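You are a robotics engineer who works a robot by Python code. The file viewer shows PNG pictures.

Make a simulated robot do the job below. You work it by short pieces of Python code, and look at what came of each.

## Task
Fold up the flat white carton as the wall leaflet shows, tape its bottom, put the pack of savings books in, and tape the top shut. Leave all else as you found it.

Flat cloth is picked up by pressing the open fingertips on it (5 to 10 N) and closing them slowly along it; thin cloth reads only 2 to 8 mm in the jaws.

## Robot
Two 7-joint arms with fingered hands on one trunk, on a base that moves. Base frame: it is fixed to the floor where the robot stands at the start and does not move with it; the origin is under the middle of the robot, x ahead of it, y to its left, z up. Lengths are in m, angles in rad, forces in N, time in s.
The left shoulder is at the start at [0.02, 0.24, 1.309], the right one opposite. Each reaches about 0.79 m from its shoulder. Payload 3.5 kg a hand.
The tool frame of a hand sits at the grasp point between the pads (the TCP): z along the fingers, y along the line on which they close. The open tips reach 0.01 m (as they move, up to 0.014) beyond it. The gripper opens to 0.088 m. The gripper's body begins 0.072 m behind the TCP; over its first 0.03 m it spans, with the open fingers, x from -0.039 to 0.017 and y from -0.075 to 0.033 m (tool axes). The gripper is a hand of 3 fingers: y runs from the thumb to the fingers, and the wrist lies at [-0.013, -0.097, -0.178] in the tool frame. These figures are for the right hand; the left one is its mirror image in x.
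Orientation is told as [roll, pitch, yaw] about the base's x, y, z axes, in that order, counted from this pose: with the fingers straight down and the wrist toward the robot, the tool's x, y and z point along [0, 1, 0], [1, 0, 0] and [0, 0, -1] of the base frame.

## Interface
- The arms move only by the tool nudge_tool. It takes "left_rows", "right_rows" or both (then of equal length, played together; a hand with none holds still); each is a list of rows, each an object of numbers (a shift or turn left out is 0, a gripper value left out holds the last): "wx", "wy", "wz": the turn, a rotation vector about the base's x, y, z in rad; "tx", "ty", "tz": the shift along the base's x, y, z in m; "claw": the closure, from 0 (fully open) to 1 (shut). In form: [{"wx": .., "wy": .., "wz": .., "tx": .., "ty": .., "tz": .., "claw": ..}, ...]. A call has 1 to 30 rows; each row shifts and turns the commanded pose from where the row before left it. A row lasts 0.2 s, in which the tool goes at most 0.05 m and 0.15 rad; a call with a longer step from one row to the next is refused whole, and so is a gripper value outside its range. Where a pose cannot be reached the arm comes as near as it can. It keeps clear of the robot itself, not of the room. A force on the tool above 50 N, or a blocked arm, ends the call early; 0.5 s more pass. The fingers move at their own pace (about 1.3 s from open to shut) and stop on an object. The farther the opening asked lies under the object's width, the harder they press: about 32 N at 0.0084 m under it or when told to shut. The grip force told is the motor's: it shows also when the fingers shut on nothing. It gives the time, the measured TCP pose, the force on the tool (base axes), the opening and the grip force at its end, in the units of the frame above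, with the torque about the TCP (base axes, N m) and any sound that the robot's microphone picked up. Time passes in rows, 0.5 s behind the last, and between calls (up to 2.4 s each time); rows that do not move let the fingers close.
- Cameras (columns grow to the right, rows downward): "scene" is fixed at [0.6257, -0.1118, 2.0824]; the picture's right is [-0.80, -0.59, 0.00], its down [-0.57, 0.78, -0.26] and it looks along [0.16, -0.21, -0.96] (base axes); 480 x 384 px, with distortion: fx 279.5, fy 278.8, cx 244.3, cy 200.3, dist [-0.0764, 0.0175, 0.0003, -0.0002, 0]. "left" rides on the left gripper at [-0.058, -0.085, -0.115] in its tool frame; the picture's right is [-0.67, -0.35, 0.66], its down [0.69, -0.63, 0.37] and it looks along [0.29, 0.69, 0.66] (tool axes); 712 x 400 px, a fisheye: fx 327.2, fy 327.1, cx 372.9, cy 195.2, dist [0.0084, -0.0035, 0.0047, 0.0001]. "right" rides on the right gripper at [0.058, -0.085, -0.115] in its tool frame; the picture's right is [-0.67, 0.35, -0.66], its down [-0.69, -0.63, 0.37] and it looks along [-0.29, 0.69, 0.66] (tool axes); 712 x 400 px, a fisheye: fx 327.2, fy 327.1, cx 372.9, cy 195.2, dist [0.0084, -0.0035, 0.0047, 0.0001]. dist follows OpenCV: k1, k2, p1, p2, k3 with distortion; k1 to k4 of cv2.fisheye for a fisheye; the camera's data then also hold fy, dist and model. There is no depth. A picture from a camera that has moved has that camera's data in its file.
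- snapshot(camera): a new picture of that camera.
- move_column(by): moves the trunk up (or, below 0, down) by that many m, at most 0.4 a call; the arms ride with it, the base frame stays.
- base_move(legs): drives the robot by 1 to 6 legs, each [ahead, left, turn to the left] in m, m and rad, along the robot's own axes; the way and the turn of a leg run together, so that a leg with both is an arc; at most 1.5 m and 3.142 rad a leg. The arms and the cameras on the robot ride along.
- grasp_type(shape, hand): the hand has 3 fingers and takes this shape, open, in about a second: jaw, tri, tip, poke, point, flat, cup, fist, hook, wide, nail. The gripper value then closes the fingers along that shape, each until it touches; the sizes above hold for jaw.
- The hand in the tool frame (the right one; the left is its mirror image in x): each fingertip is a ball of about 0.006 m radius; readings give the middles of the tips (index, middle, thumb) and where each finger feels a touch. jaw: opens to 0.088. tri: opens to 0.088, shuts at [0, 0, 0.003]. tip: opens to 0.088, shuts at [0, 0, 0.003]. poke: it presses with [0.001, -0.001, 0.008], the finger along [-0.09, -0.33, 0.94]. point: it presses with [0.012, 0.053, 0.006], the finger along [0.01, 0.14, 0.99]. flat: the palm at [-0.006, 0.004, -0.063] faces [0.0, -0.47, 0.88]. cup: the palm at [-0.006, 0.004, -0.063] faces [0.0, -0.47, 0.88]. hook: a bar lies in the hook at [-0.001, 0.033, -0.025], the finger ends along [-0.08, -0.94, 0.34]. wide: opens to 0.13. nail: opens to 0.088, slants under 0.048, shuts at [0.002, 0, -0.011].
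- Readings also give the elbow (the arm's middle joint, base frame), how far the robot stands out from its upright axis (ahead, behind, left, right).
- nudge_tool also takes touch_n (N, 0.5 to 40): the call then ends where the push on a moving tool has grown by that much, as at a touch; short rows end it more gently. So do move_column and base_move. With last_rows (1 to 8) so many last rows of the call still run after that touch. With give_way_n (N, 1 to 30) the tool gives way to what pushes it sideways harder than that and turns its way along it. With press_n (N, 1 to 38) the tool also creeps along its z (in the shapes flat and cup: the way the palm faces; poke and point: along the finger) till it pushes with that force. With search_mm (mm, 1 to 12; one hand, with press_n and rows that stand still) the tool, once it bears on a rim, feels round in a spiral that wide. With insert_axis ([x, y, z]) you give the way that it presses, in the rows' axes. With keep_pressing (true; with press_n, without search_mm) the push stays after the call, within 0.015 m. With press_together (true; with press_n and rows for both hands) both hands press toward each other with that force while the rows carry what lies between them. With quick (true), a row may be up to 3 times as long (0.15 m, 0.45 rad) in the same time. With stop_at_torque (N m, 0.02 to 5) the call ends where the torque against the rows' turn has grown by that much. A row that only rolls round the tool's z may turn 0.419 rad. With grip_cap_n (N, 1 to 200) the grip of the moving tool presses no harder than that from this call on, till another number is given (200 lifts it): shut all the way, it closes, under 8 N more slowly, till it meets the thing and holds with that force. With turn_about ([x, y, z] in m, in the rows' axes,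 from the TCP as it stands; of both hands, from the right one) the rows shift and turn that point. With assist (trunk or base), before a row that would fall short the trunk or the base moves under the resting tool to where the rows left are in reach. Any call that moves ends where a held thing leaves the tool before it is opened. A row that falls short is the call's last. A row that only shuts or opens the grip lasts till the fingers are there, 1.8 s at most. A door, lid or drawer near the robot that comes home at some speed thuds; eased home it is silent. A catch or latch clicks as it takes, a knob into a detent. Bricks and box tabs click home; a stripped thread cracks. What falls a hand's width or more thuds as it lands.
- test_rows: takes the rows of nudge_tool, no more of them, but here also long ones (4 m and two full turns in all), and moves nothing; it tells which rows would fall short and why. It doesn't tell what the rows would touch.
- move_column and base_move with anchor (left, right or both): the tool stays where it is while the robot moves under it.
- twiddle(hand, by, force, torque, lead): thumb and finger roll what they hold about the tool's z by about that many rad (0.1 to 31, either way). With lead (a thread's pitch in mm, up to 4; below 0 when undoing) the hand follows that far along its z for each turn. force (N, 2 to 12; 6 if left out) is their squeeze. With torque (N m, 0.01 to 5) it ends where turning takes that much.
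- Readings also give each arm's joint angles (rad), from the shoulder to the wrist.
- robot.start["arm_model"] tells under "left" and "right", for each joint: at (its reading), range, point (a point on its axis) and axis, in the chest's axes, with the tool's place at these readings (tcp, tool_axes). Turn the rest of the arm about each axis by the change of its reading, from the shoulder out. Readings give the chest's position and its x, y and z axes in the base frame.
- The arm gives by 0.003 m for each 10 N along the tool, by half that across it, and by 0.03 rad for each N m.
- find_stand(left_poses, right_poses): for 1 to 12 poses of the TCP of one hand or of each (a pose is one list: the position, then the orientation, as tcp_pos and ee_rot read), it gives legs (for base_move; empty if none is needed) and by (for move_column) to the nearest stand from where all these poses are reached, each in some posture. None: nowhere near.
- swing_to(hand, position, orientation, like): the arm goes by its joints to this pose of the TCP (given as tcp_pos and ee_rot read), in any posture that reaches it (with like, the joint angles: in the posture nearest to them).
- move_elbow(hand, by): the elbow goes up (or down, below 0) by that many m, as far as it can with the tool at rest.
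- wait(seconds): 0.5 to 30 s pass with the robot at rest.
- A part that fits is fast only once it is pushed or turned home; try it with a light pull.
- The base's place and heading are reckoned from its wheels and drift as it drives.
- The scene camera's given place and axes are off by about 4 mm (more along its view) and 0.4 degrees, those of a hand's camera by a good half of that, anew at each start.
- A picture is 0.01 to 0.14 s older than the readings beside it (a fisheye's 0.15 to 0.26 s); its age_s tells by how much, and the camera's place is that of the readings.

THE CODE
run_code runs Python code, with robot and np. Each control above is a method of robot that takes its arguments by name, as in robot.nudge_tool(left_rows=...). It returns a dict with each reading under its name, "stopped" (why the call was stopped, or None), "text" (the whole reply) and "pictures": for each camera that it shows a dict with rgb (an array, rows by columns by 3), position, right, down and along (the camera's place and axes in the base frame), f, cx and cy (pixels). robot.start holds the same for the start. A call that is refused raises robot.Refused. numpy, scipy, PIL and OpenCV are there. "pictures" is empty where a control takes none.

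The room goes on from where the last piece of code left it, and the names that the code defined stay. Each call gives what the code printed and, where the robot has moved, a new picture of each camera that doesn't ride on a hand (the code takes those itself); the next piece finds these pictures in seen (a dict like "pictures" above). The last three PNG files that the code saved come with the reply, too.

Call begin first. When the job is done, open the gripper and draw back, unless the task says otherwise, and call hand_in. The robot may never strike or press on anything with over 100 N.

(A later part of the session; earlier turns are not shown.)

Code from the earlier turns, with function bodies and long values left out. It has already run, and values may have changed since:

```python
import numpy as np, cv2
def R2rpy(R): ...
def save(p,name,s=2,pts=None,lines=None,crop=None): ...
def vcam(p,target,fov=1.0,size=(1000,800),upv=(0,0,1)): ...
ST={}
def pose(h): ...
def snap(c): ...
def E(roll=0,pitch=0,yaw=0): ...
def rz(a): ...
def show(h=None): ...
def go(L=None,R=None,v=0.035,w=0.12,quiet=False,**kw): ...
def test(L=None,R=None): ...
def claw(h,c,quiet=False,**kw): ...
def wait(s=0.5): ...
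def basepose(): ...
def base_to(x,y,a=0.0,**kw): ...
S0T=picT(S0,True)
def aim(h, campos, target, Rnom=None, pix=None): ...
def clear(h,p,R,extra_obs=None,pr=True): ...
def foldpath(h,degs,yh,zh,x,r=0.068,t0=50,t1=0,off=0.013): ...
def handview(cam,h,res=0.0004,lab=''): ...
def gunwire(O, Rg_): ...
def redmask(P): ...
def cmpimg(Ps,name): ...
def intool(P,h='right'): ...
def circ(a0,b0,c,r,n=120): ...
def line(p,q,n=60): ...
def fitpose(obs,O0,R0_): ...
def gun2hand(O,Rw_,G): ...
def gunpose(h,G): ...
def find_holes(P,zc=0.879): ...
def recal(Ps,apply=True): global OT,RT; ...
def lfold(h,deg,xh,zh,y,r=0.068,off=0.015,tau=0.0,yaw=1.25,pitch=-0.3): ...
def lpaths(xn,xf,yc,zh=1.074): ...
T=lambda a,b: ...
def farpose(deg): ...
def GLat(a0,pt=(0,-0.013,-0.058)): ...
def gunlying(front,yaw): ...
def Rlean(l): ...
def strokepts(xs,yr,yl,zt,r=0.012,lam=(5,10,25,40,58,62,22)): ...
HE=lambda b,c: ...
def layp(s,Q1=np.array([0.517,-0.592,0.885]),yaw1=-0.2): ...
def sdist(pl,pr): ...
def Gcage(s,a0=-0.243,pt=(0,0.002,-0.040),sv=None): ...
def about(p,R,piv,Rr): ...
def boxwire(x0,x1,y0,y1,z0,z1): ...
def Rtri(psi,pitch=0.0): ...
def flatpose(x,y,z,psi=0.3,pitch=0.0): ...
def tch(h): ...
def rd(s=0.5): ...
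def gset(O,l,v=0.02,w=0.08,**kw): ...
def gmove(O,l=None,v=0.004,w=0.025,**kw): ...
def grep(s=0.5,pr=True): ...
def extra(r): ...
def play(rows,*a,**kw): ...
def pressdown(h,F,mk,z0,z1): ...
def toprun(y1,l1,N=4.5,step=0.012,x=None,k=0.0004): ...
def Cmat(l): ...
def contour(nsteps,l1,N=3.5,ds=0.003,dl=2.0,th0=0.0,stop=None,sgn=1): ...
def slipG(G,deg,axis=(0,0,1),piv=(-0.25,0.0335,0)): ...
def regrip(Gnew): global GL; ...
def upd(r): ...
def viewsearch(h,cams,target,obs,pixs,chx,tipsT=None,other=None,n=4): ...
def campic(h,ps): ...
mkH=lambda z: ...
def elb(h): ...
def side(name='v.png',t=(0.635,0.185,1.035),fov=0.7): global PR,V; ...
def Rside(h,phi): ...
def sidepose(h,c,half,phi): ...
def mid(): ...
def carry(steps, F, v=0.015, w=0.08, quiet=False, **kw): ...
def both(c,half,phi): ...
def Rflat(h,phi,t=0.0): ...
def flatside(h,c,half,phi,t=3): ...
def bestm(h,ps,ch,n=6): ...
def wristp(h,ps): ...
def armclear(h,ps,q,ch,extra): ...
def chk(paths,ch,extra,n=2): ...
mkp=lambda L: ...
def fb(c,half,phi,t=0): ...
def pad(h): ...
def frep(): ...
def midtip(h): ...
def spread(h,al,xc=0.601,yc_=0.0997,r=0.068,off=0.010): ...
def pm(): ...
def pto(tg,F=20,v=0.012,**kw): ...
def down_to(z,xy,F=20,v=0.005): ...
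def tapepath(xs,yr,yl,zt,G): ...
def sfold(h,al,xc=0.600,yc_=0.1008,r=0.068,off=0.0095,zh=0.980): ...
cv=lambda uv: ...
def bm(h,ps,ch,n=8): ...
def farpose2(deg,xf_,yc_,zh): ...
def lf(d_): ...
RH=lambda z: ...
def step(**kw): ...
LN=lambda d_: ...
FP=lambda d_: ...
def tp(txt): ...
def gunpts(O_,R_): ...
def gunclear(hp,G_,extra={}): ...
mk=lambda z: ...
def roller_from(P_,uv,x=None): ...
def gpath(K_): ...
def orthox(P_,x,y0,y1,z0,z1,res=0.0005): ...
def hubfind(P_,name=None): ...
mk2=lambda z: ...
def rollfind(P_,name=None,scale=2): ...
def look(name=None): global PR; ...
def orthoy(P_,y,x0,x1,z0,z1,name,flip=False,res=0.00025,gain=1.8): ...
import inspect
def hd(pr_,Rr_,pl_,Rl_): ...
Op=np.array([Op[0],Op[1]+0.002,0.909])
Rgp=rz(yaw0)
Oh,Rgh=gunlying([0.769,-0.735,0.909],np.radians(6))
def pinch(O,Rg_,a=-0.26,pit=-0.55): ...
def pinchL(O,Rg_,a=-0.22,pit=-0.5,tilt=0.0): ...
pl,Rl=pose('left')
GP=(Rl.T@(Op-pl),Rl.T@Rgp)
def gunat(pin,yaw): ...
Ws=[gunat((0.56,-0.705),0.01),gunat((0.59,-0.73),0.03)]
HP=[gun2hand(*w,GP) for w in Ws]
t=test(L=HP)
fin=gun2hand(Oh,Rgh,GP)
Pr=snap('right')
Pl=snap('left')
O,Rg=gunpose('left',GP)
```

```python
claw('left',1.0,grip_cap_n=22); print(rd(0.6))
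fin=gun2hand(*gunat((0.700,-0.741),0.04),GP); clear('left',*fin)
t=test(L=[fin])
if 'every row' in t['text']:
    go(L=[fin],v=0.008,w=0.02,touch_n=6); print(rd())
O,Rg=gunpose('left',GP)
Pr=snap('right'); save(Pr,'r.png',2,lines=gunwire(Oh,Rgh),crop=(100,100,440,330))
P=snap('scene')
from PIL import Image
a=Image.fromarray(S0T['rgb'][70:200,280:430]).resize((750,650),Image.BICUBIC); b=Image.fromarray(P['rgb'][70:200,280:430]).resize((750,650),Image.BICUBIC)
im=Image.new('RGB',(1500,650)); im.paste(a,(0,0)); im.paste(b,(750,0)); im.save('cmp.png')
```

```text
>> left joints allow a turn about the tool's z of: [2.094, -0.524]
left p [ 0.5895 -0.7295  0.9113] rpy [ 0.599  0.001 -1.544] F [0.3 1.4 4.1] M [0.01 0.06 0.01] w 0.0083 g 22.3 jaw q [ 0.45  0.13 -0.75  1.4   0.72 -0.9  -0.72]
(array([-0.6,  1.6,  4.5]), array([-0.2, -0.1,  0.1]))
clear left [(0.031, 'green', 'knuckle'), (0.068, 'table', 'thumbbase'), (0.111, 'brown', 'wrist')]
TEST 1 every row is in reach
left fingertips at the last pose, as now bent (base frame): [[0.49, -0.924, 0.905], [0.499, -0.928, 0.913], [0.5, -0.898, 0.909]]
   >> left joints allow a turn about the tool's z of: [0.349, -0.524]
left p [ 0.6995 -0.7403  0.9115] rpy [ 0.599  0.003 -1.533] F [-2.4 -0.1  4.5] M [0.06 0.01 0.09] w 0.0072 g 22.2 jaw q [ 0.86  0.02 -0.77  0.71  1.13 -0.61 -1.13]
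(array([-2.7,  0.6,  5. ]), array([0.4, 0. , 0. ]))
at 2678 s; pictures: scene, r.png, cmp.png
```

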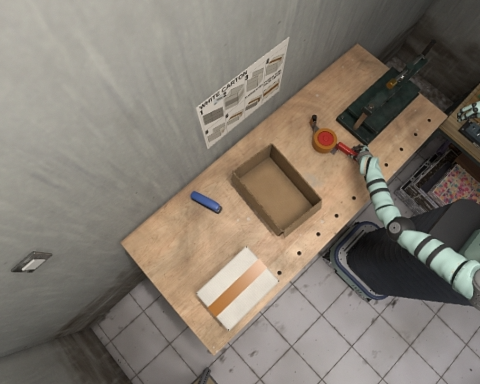

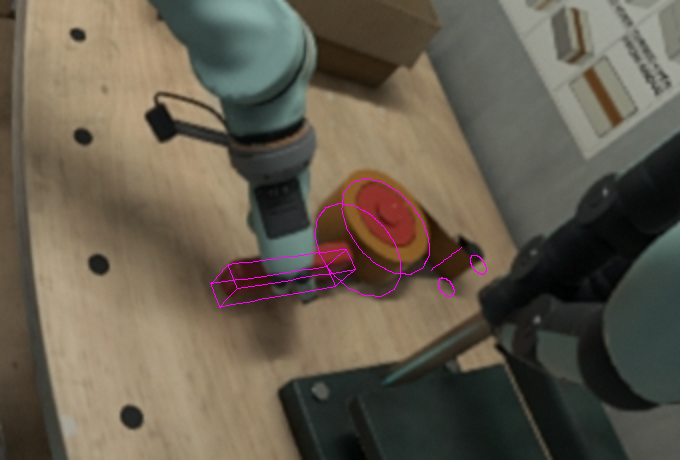

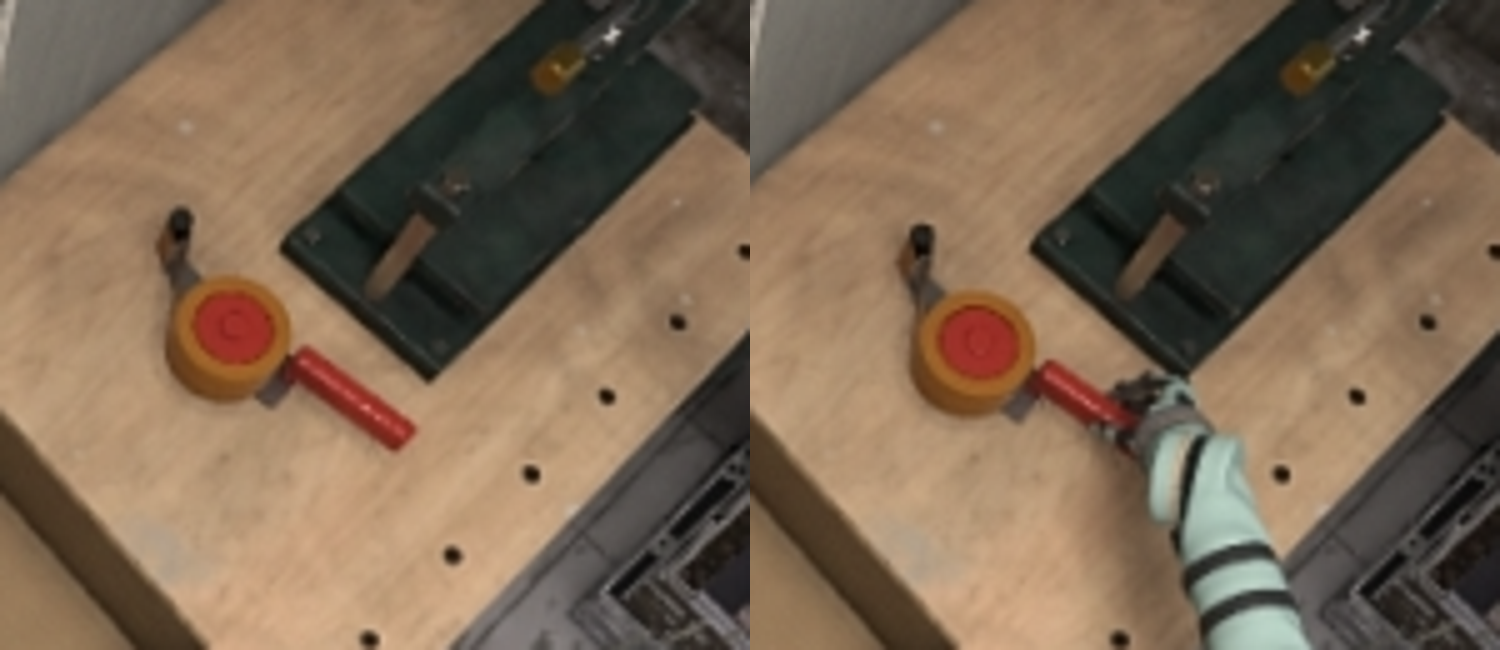

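```python
pl,Rl=pose('left')
go(L=[(pl+[0.005,-0.009,0.001],rz(-0.01)@Rl)],v=0.003,w=0.02); print(rd())
claw('left',0.55); print(rd())
pl,Rl=pose('left')
pathL=[(pl-Rl[:,2]*0.03+[0,0,0.02],Rl),(np.array([0.62,-0.72,1.03]),Rl),(np.array([0.52,-0.58,1.15]),E(0,-0.3,-0.9))]
for p in pathL: clear('left',*p)
t=test(L=pathL)
if 'every row' in t['text']:
    go(L=pathL[:1],v=0.012,touch_n=3); print(rd())
    go(L=pathL[1:],v=0.025)
P=snap('scene')
a=Image.fromarray(S0T['rgb'][70:200,280:430]).resize((750,650),Image.BICUBIC); b=Image.fromarray(P['rgb'][70:200,280:430]).resize((750,650),Image.BICUBIC)
im=Image.new('RGB',(1500,650)); im.paste(a,(0,0)); im.paste(b,(750,0)); im.save('cmp.png')
Pr=snap('right'); save(Pr,'r.png',3,crop=(140,130,400,300))
```

```text
>> left joints allow a turn about the tool's z of: [0.175, -0.524]
left p [ 0.7044 -0.7501  0.9121] rpy [ 0.596  0.003 -1.536] F [-0.2  1.1  0.5] M [-0.01 -0.02  0.12] w 0.0073 g 22.0 jaw q [ 0.9  -0.02 -0.76  0.62  1.18 -0.58 -1.2 ]
(array([0. , 0.4, 0.2]), array([-0.3, -0.2, -0. ]))
   >> left joints allow a turn about the tool's z of: [0.175, -0.524]
left p [ 0.7042 -0.7479  0.9141] rpy [ 0.597  0.004 -1.54 ] F [-0.3  0.4 -0.4] M [ 0.02 -0.01  0.01] w 0.0412 g 0.0 jaw q [ 0.9  -0.02 -0.76  0.63  1.17 -0.59 -1.2 ]
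(array([-0.1, -0.2,  0.1]), array([ 0.2,  0.1, -0.1]))
clear left [(0.023, 'green', 'knuckle'), (0.116, 'table', 'thumbbase'), (0.141, 'brown', 'wrist')]
clear left [(0.086, 'green', 'knuckle'), (0.187, 'table', 'thumbbase'), (0.188, 'brown', 'wrist')]
clear left [(0.23, 'brown', 'thumbbase'), (0.275, 'green', 'knuckle'), (0.308, 'table', 'thumbbase')]
TEST 5 every row is in reach
left fingertips at the last pose, as now bent (base frame): [[0.371, -0.742, 1.153], [0.384, -0.736, 1.153], [0.357, -0.693, 1.138]]
   >> left joints allow a turn about the tool's z of: [0.698, -0.698]
left p [ 0.688  -0.7495  0.9573] rpy [ 0.597  0.004 -1.54 ] F [-0.  -0.3 -0.1] M [-0.03 -0.02  0.02] w 0.0402 g 0.0 jaw q [ 0.84  0.1  -0.8   1.    1.   -0.78 -0.81]
(array([-0.3,  0.1,  0.2]), array([0.5, 0. , 0.2]))
   >> left joints allow a turn about the tool's z of: [4.712, -1.396]
left p [ 0.5186 -0.5772  1.1501] rpy [ 0.005 -0.299 -0.904] F [-0.1 -0.8 -0.2] M [0.03 0.03 0.03] w 0.0402 g 0.0 jaw q [ 0.4   0.66 -0.32  2.28  1.38 -1.51  0.49]
at 2691 s; pictures: scene, cmp.png, r.png
```

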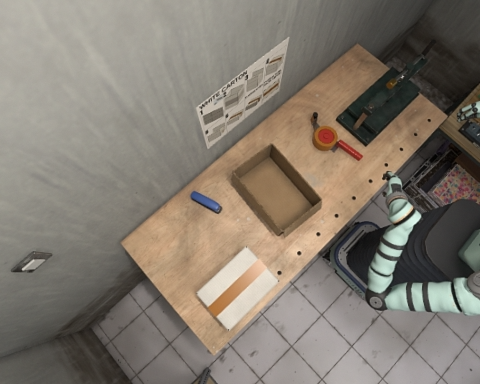

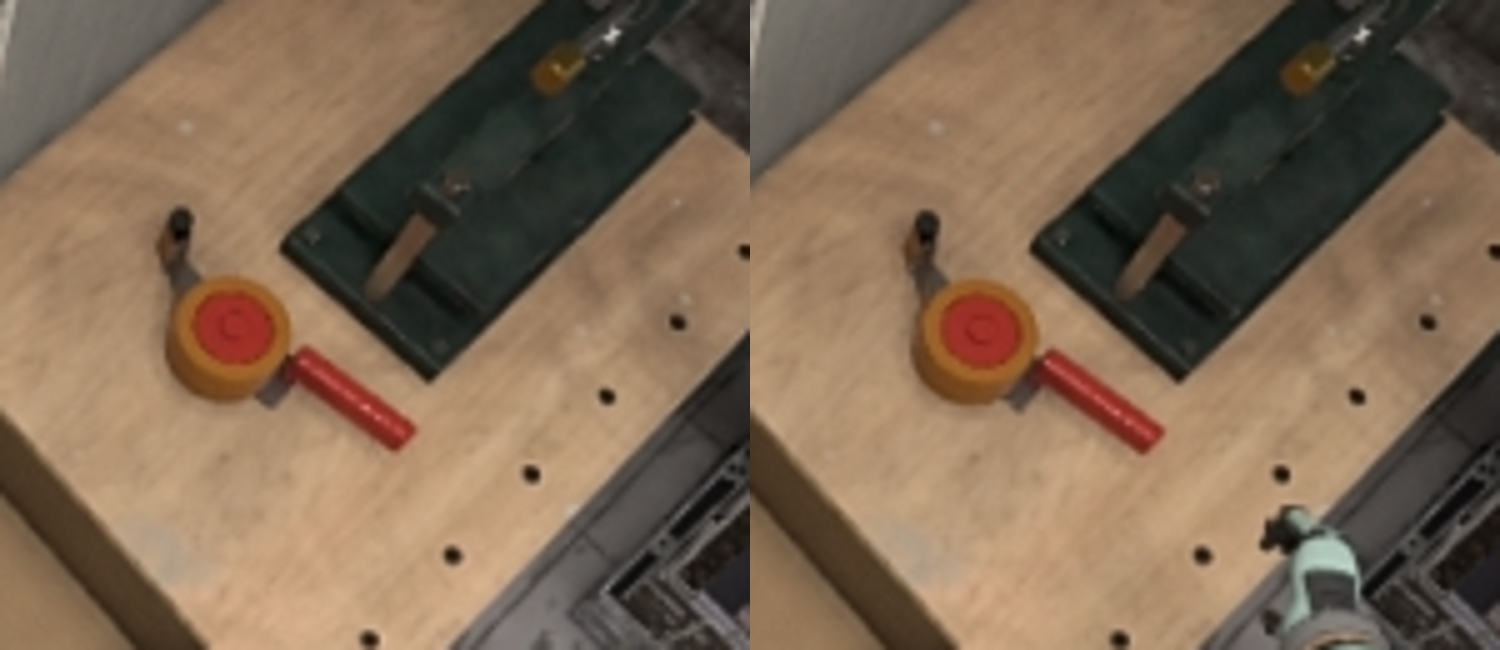

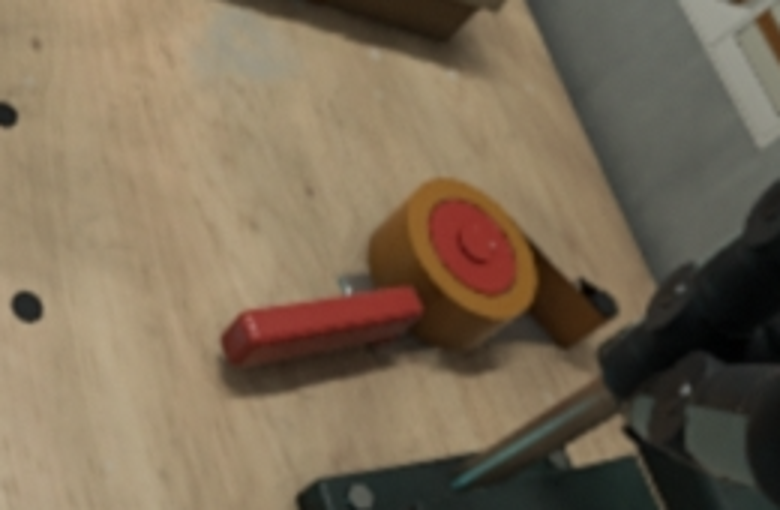

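```python
claw('left',0.0,quiet=True); claw('right',0.0,quiet=True)
base_to(0.0,-0.66,0.0); print(ST['stopped']); wait(1.0)
P=snap('scene')
a=Image.fromarray(S0T['rgb']).resize((960,768),Image.BICUBIC); b=Image.fromarray(P['rgb']).resize((960,768),Image.BICUBIC)
im=Image.new('RGB',(1920,768)); im.paste(a,(0,0)); im.paste(b,(960,0)); im.save('cmp.png')
d=np.abs(S0T['rgb'].astype(float)-P['rgb'].astype(float)).mean(2)
Image.fromarray(np.clip(d*4,0,255).astype(np.uint8)).resize((960,768),Image.BICUBIC).save('diff.png')
Pr=snap('right'); save(Pr,'r.png',2)
import os; print([f for f in os.listdir('.') if 'leaf' in f.lower()]); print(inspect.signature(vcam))
```

```text
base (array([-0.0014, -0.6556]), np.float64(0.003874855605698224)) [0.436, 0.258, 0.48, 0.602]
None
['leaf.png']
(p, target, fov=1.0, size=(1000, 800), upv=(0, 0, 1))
at 2707 s; pictures: scene, cmp.png, diff.png, r.png
```

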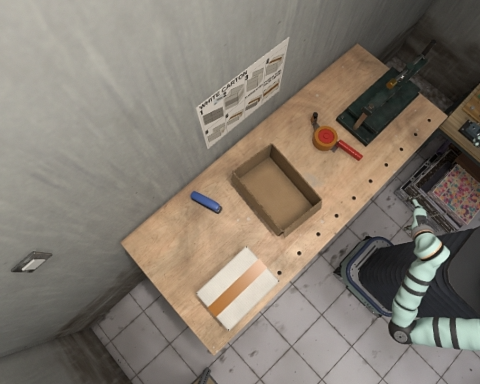

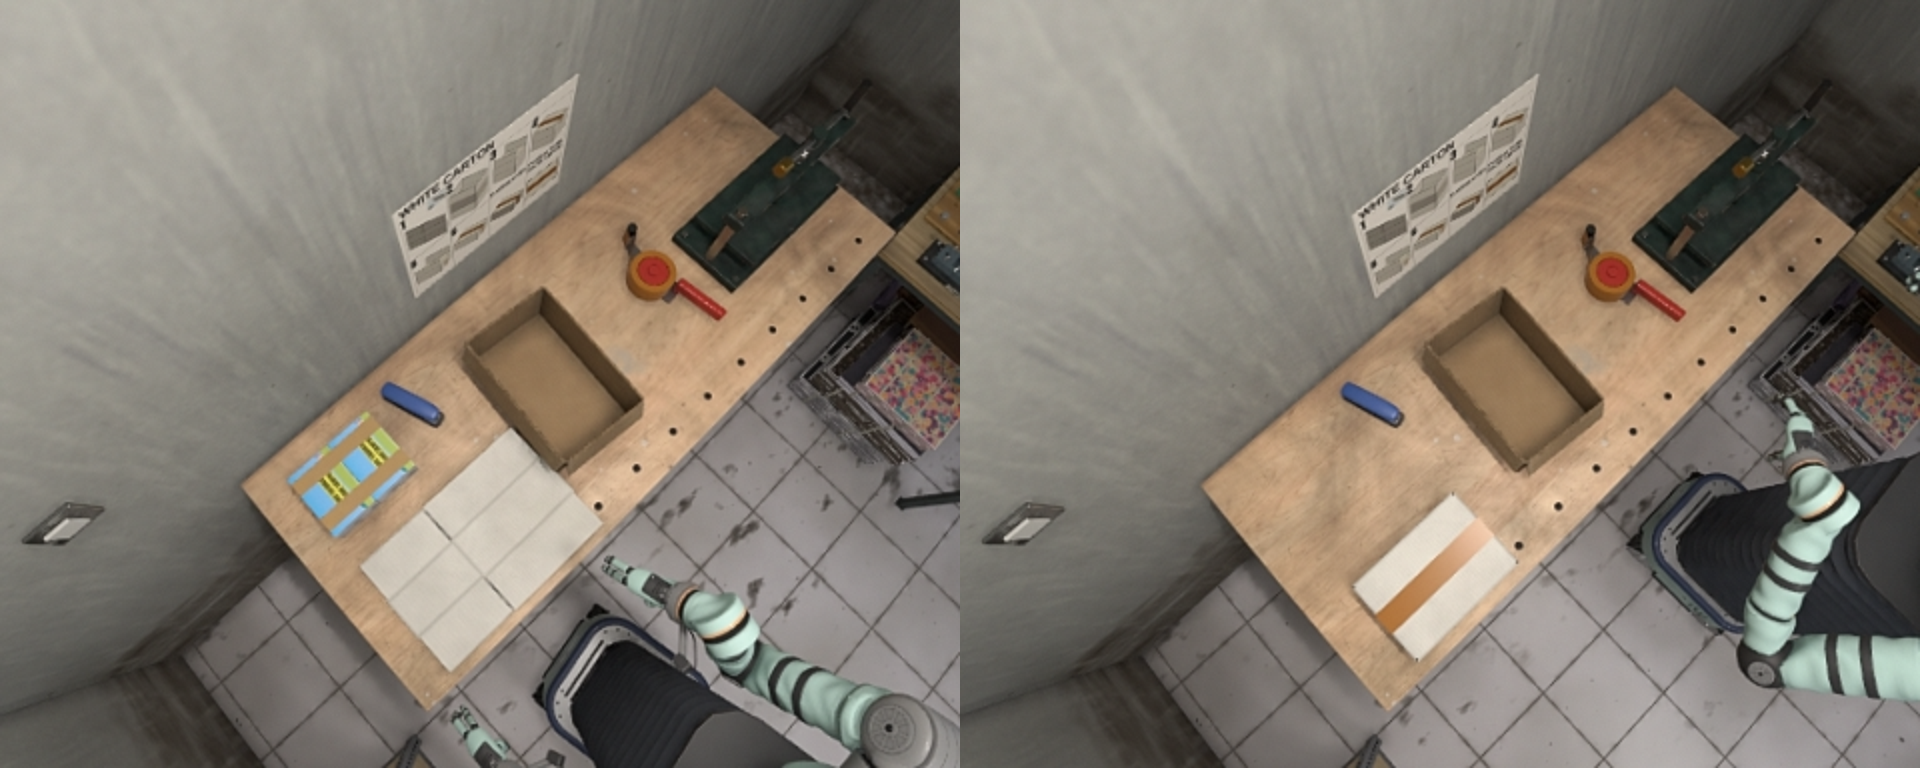

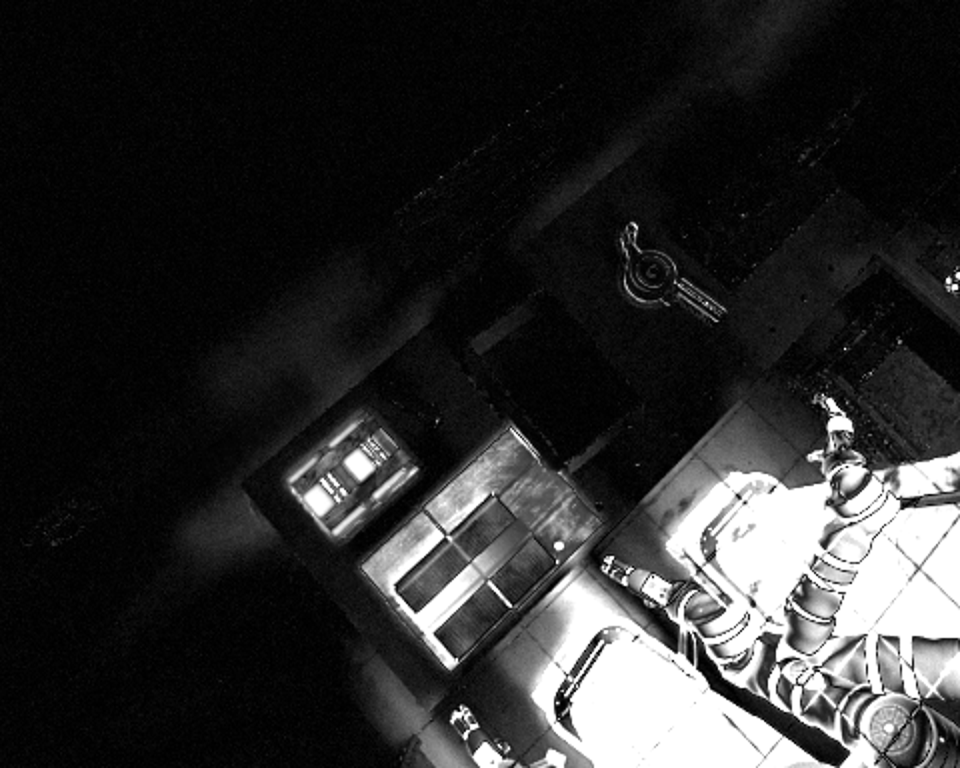

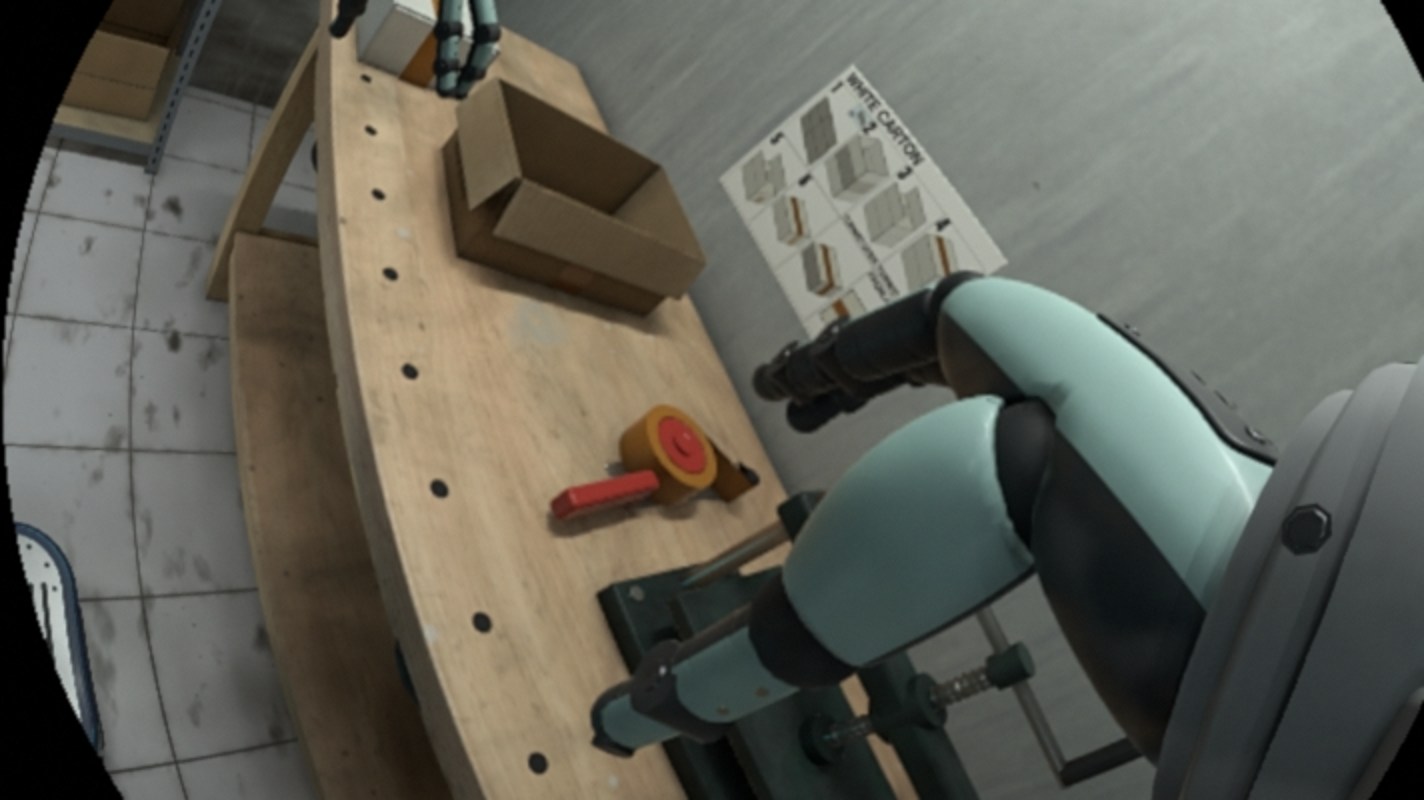

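```python
print(os.getcwd())
im=Image.open('leaf.png'); im.save('leaf_copy.png')
hp=aim('left',[0.36,-0.36,1.22],[0.62,0.05,0.94],Rnom=E(0,-0.6,0.3))
print(np.round(hp[0],3),np.round(R2rpy(hp[1]),2)); clear('left',*hp)
print(test(L=[hp])['text'])
```

```text
/workdir/runs/start0
[ 0.39  -0.213  1.185] [ 0.37 -0.5   0.68]
clear left [(0.322, 'brown', 'knuckle'), (0.351, 'table', 'cambody'), (0.513, 'green', 'cambody')]
TEST 6 left hand would fall short: row 3, 4, 5 (row 3: joint 4 at its end (1 is at the shoulder); short by 0.048 m and 0.244 rad; another posture of the arm reaches the last pose; with assist the robot looks for a place from which the rows are in reach)
left fingertips at the last pose, as now bent (base frame): [[0.388, -0.313, 1.205], [0.381, -0.301, 1.208], [0.305, -0.342, 1.16]]
left hand would fall short: row 3, 4, 5 (row 3: joint 4 at its end (1 is at the shoulder); short by 0.048 m and 0.244 rad; another posture of the arm reaches the last pose; with assist the robot looks for a place from which the rows are in reach)
left fingertips at the last pose, as now bent (base frame): [[0.388, -0.313, 1.205], [0.381, -0.301, 1.208], [0.305, -0.342, 1.16]]
at 2707 s; pictures: scene, leaf_copy.png
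```

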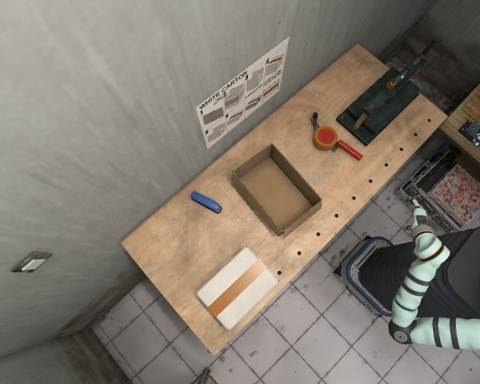

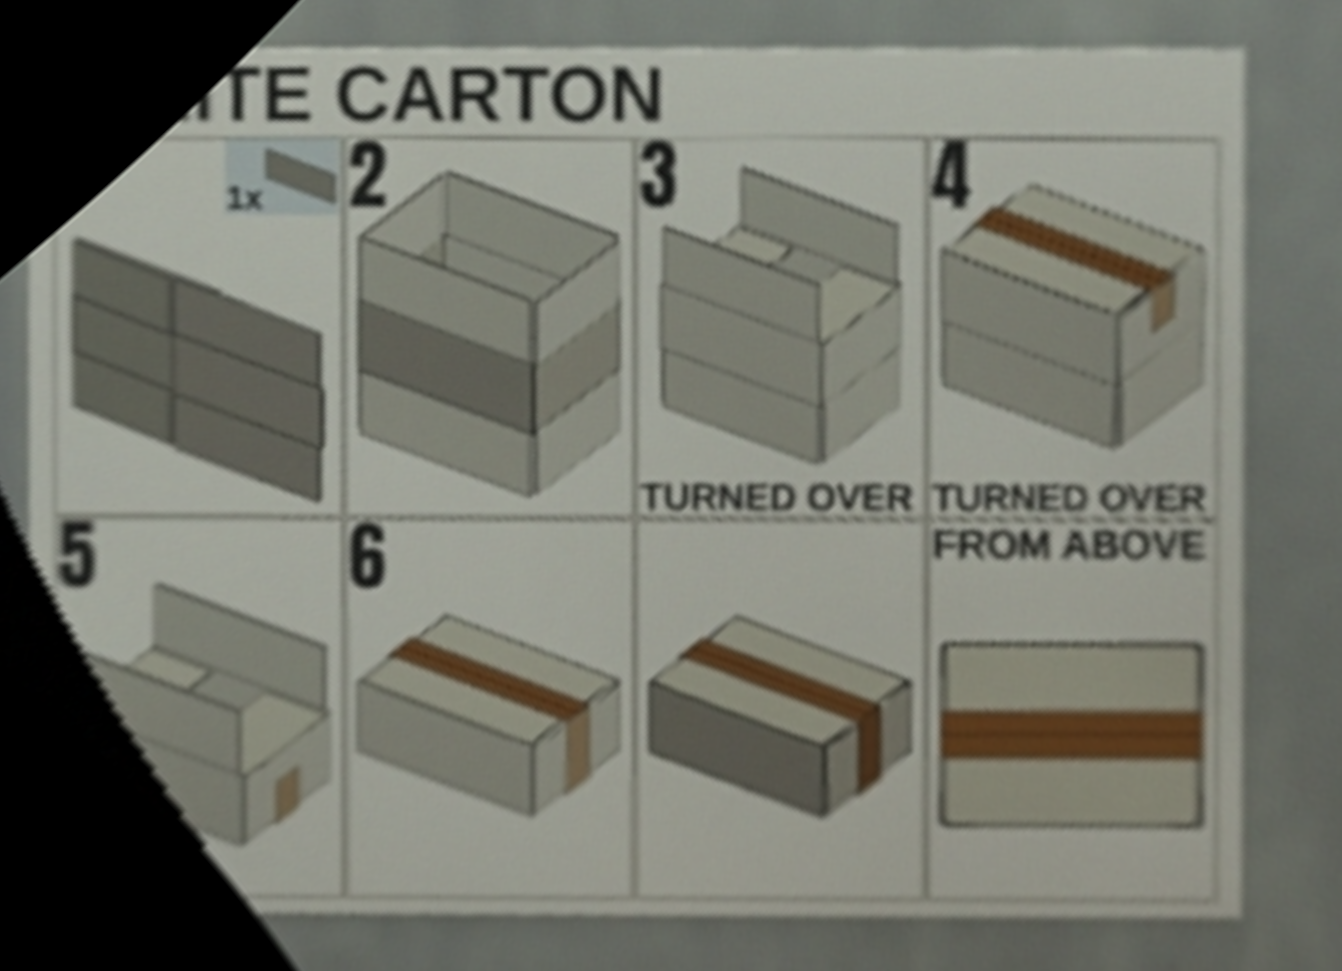

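```python
base_to(0.0,-0.10,0.0); print(ST['stopped']); wait(1.0); show()
Pr=snap('right'); Pl=snap('left')
try: recal([Pr,Pl])
except Exception as e: print('recal',e)
Pr=snap('right'); Pl=snap('left')
save(Pr,'r.png',2); save(Pl,'l.png',2)
```

```text
base (array([ 0.0011, -0.1128]), np.float64(-0.006125144394301785)) [0.44, 0.258, 0.477, 0.605]
None
left p [ 0.3976 -0.0155  1.1509] rpy [ 0.003 -0.299 -0.915] F [ 0.2  0.5 -0.5] M [-0.03 -0.01  0.03] w 0.0833 g 0.1 jaw q [ 0.41  0.66 -0.32  2.28  1.38 -1.51  0.49]
right p [ 0.3741 -0.3552  1.2504] rpy [ 0.    -0.298  0.682] F [ 0.  -0.7 -0.3] M [-0.01  0.04  0.03] w 0.0821 g 0.1 jaw q [ 0.49  1.86 -0.42  2.39  1.73 -0.55  0.41]
holes [[0.549, -0.238], [0.547, -0.359], [0.552, -0.12], [0.551, -0.242]] rot 0.0202 shift at holes [-0.0049  0.0048] resid 0.0017
at 2711 s; pictures: scene, r.png, l.png
```

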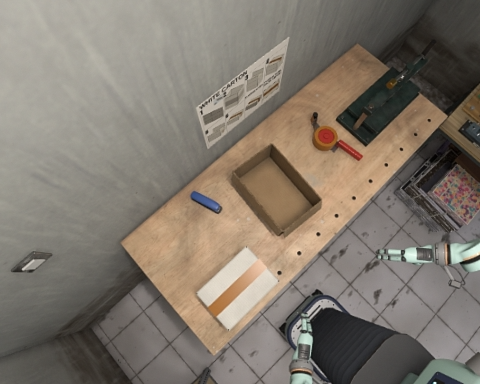

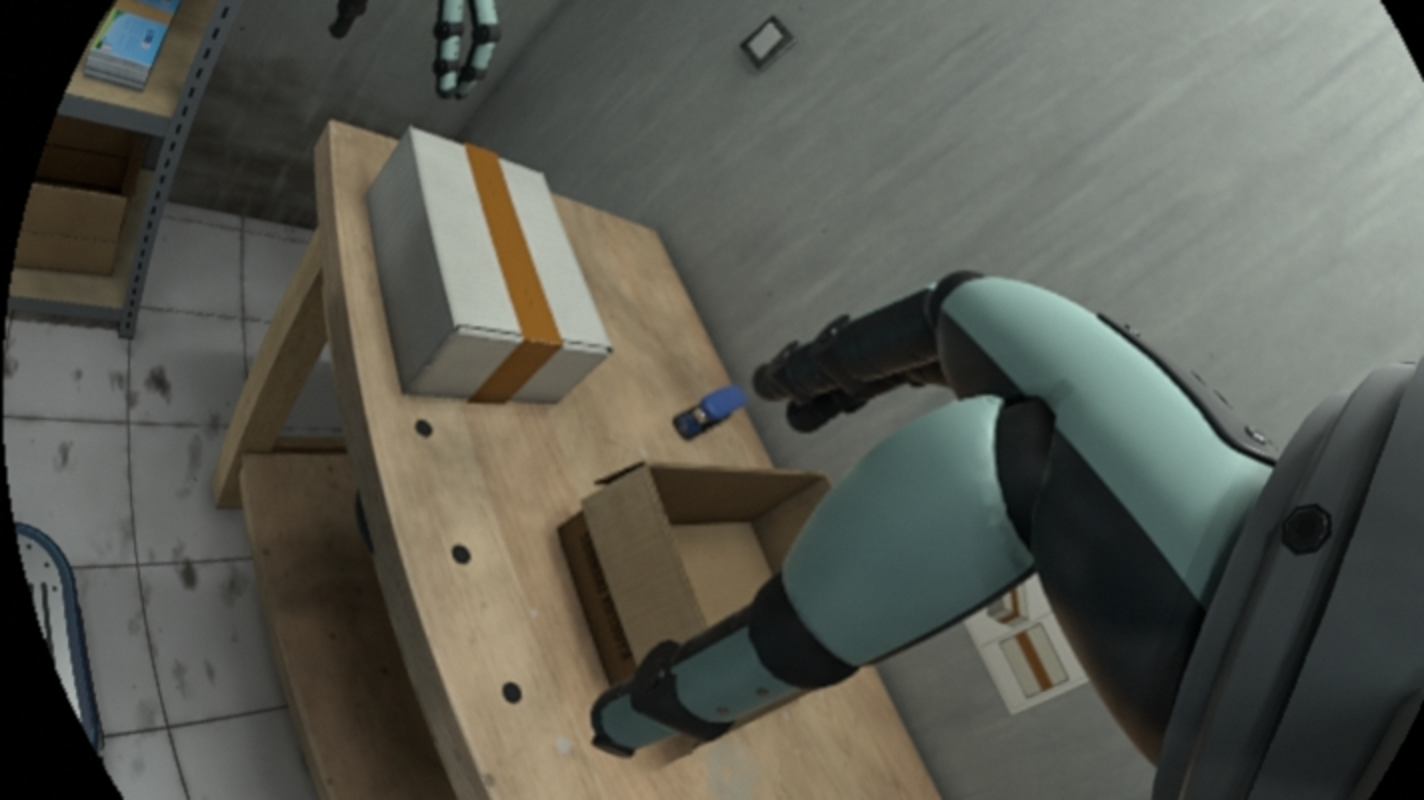

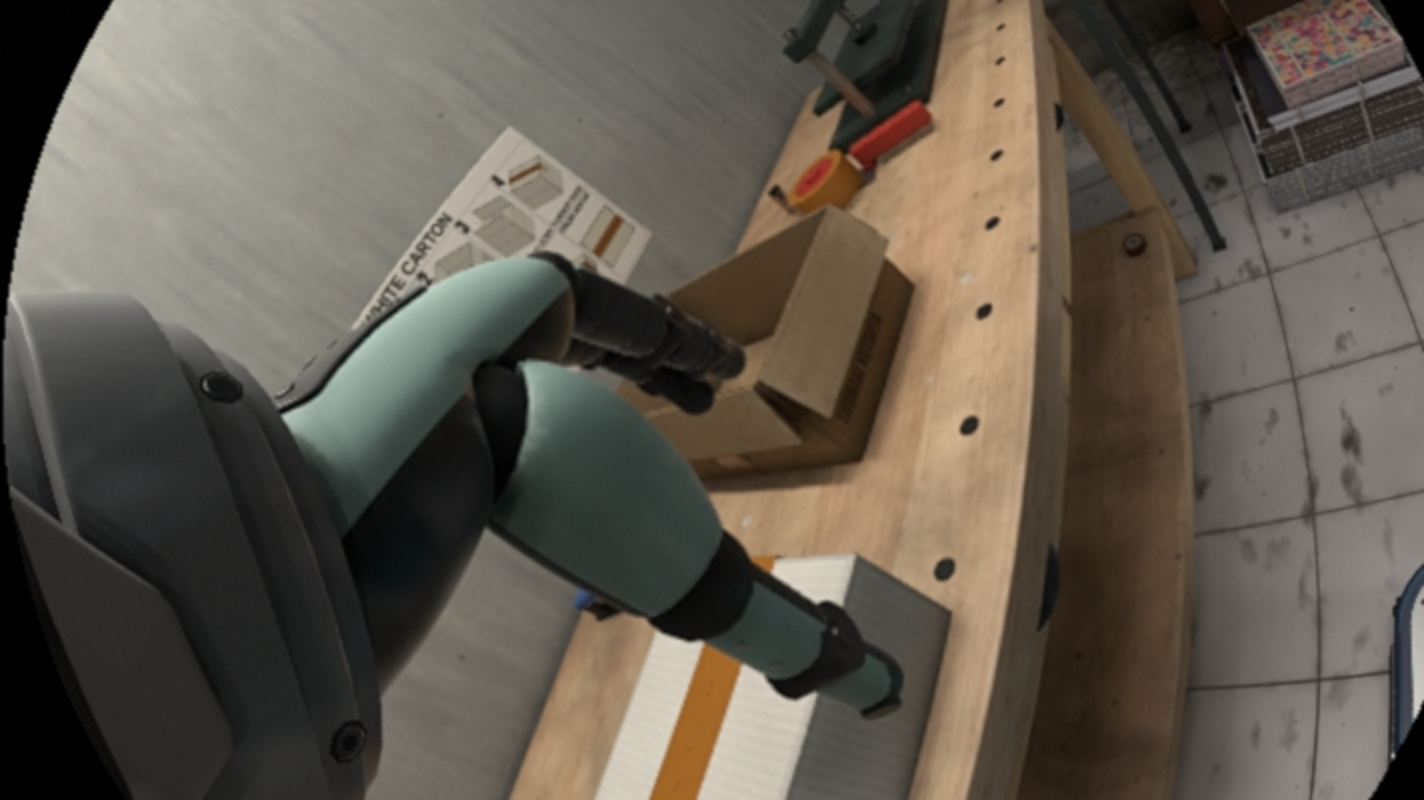

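Request:
hand_in()

```text
Handed in.
```

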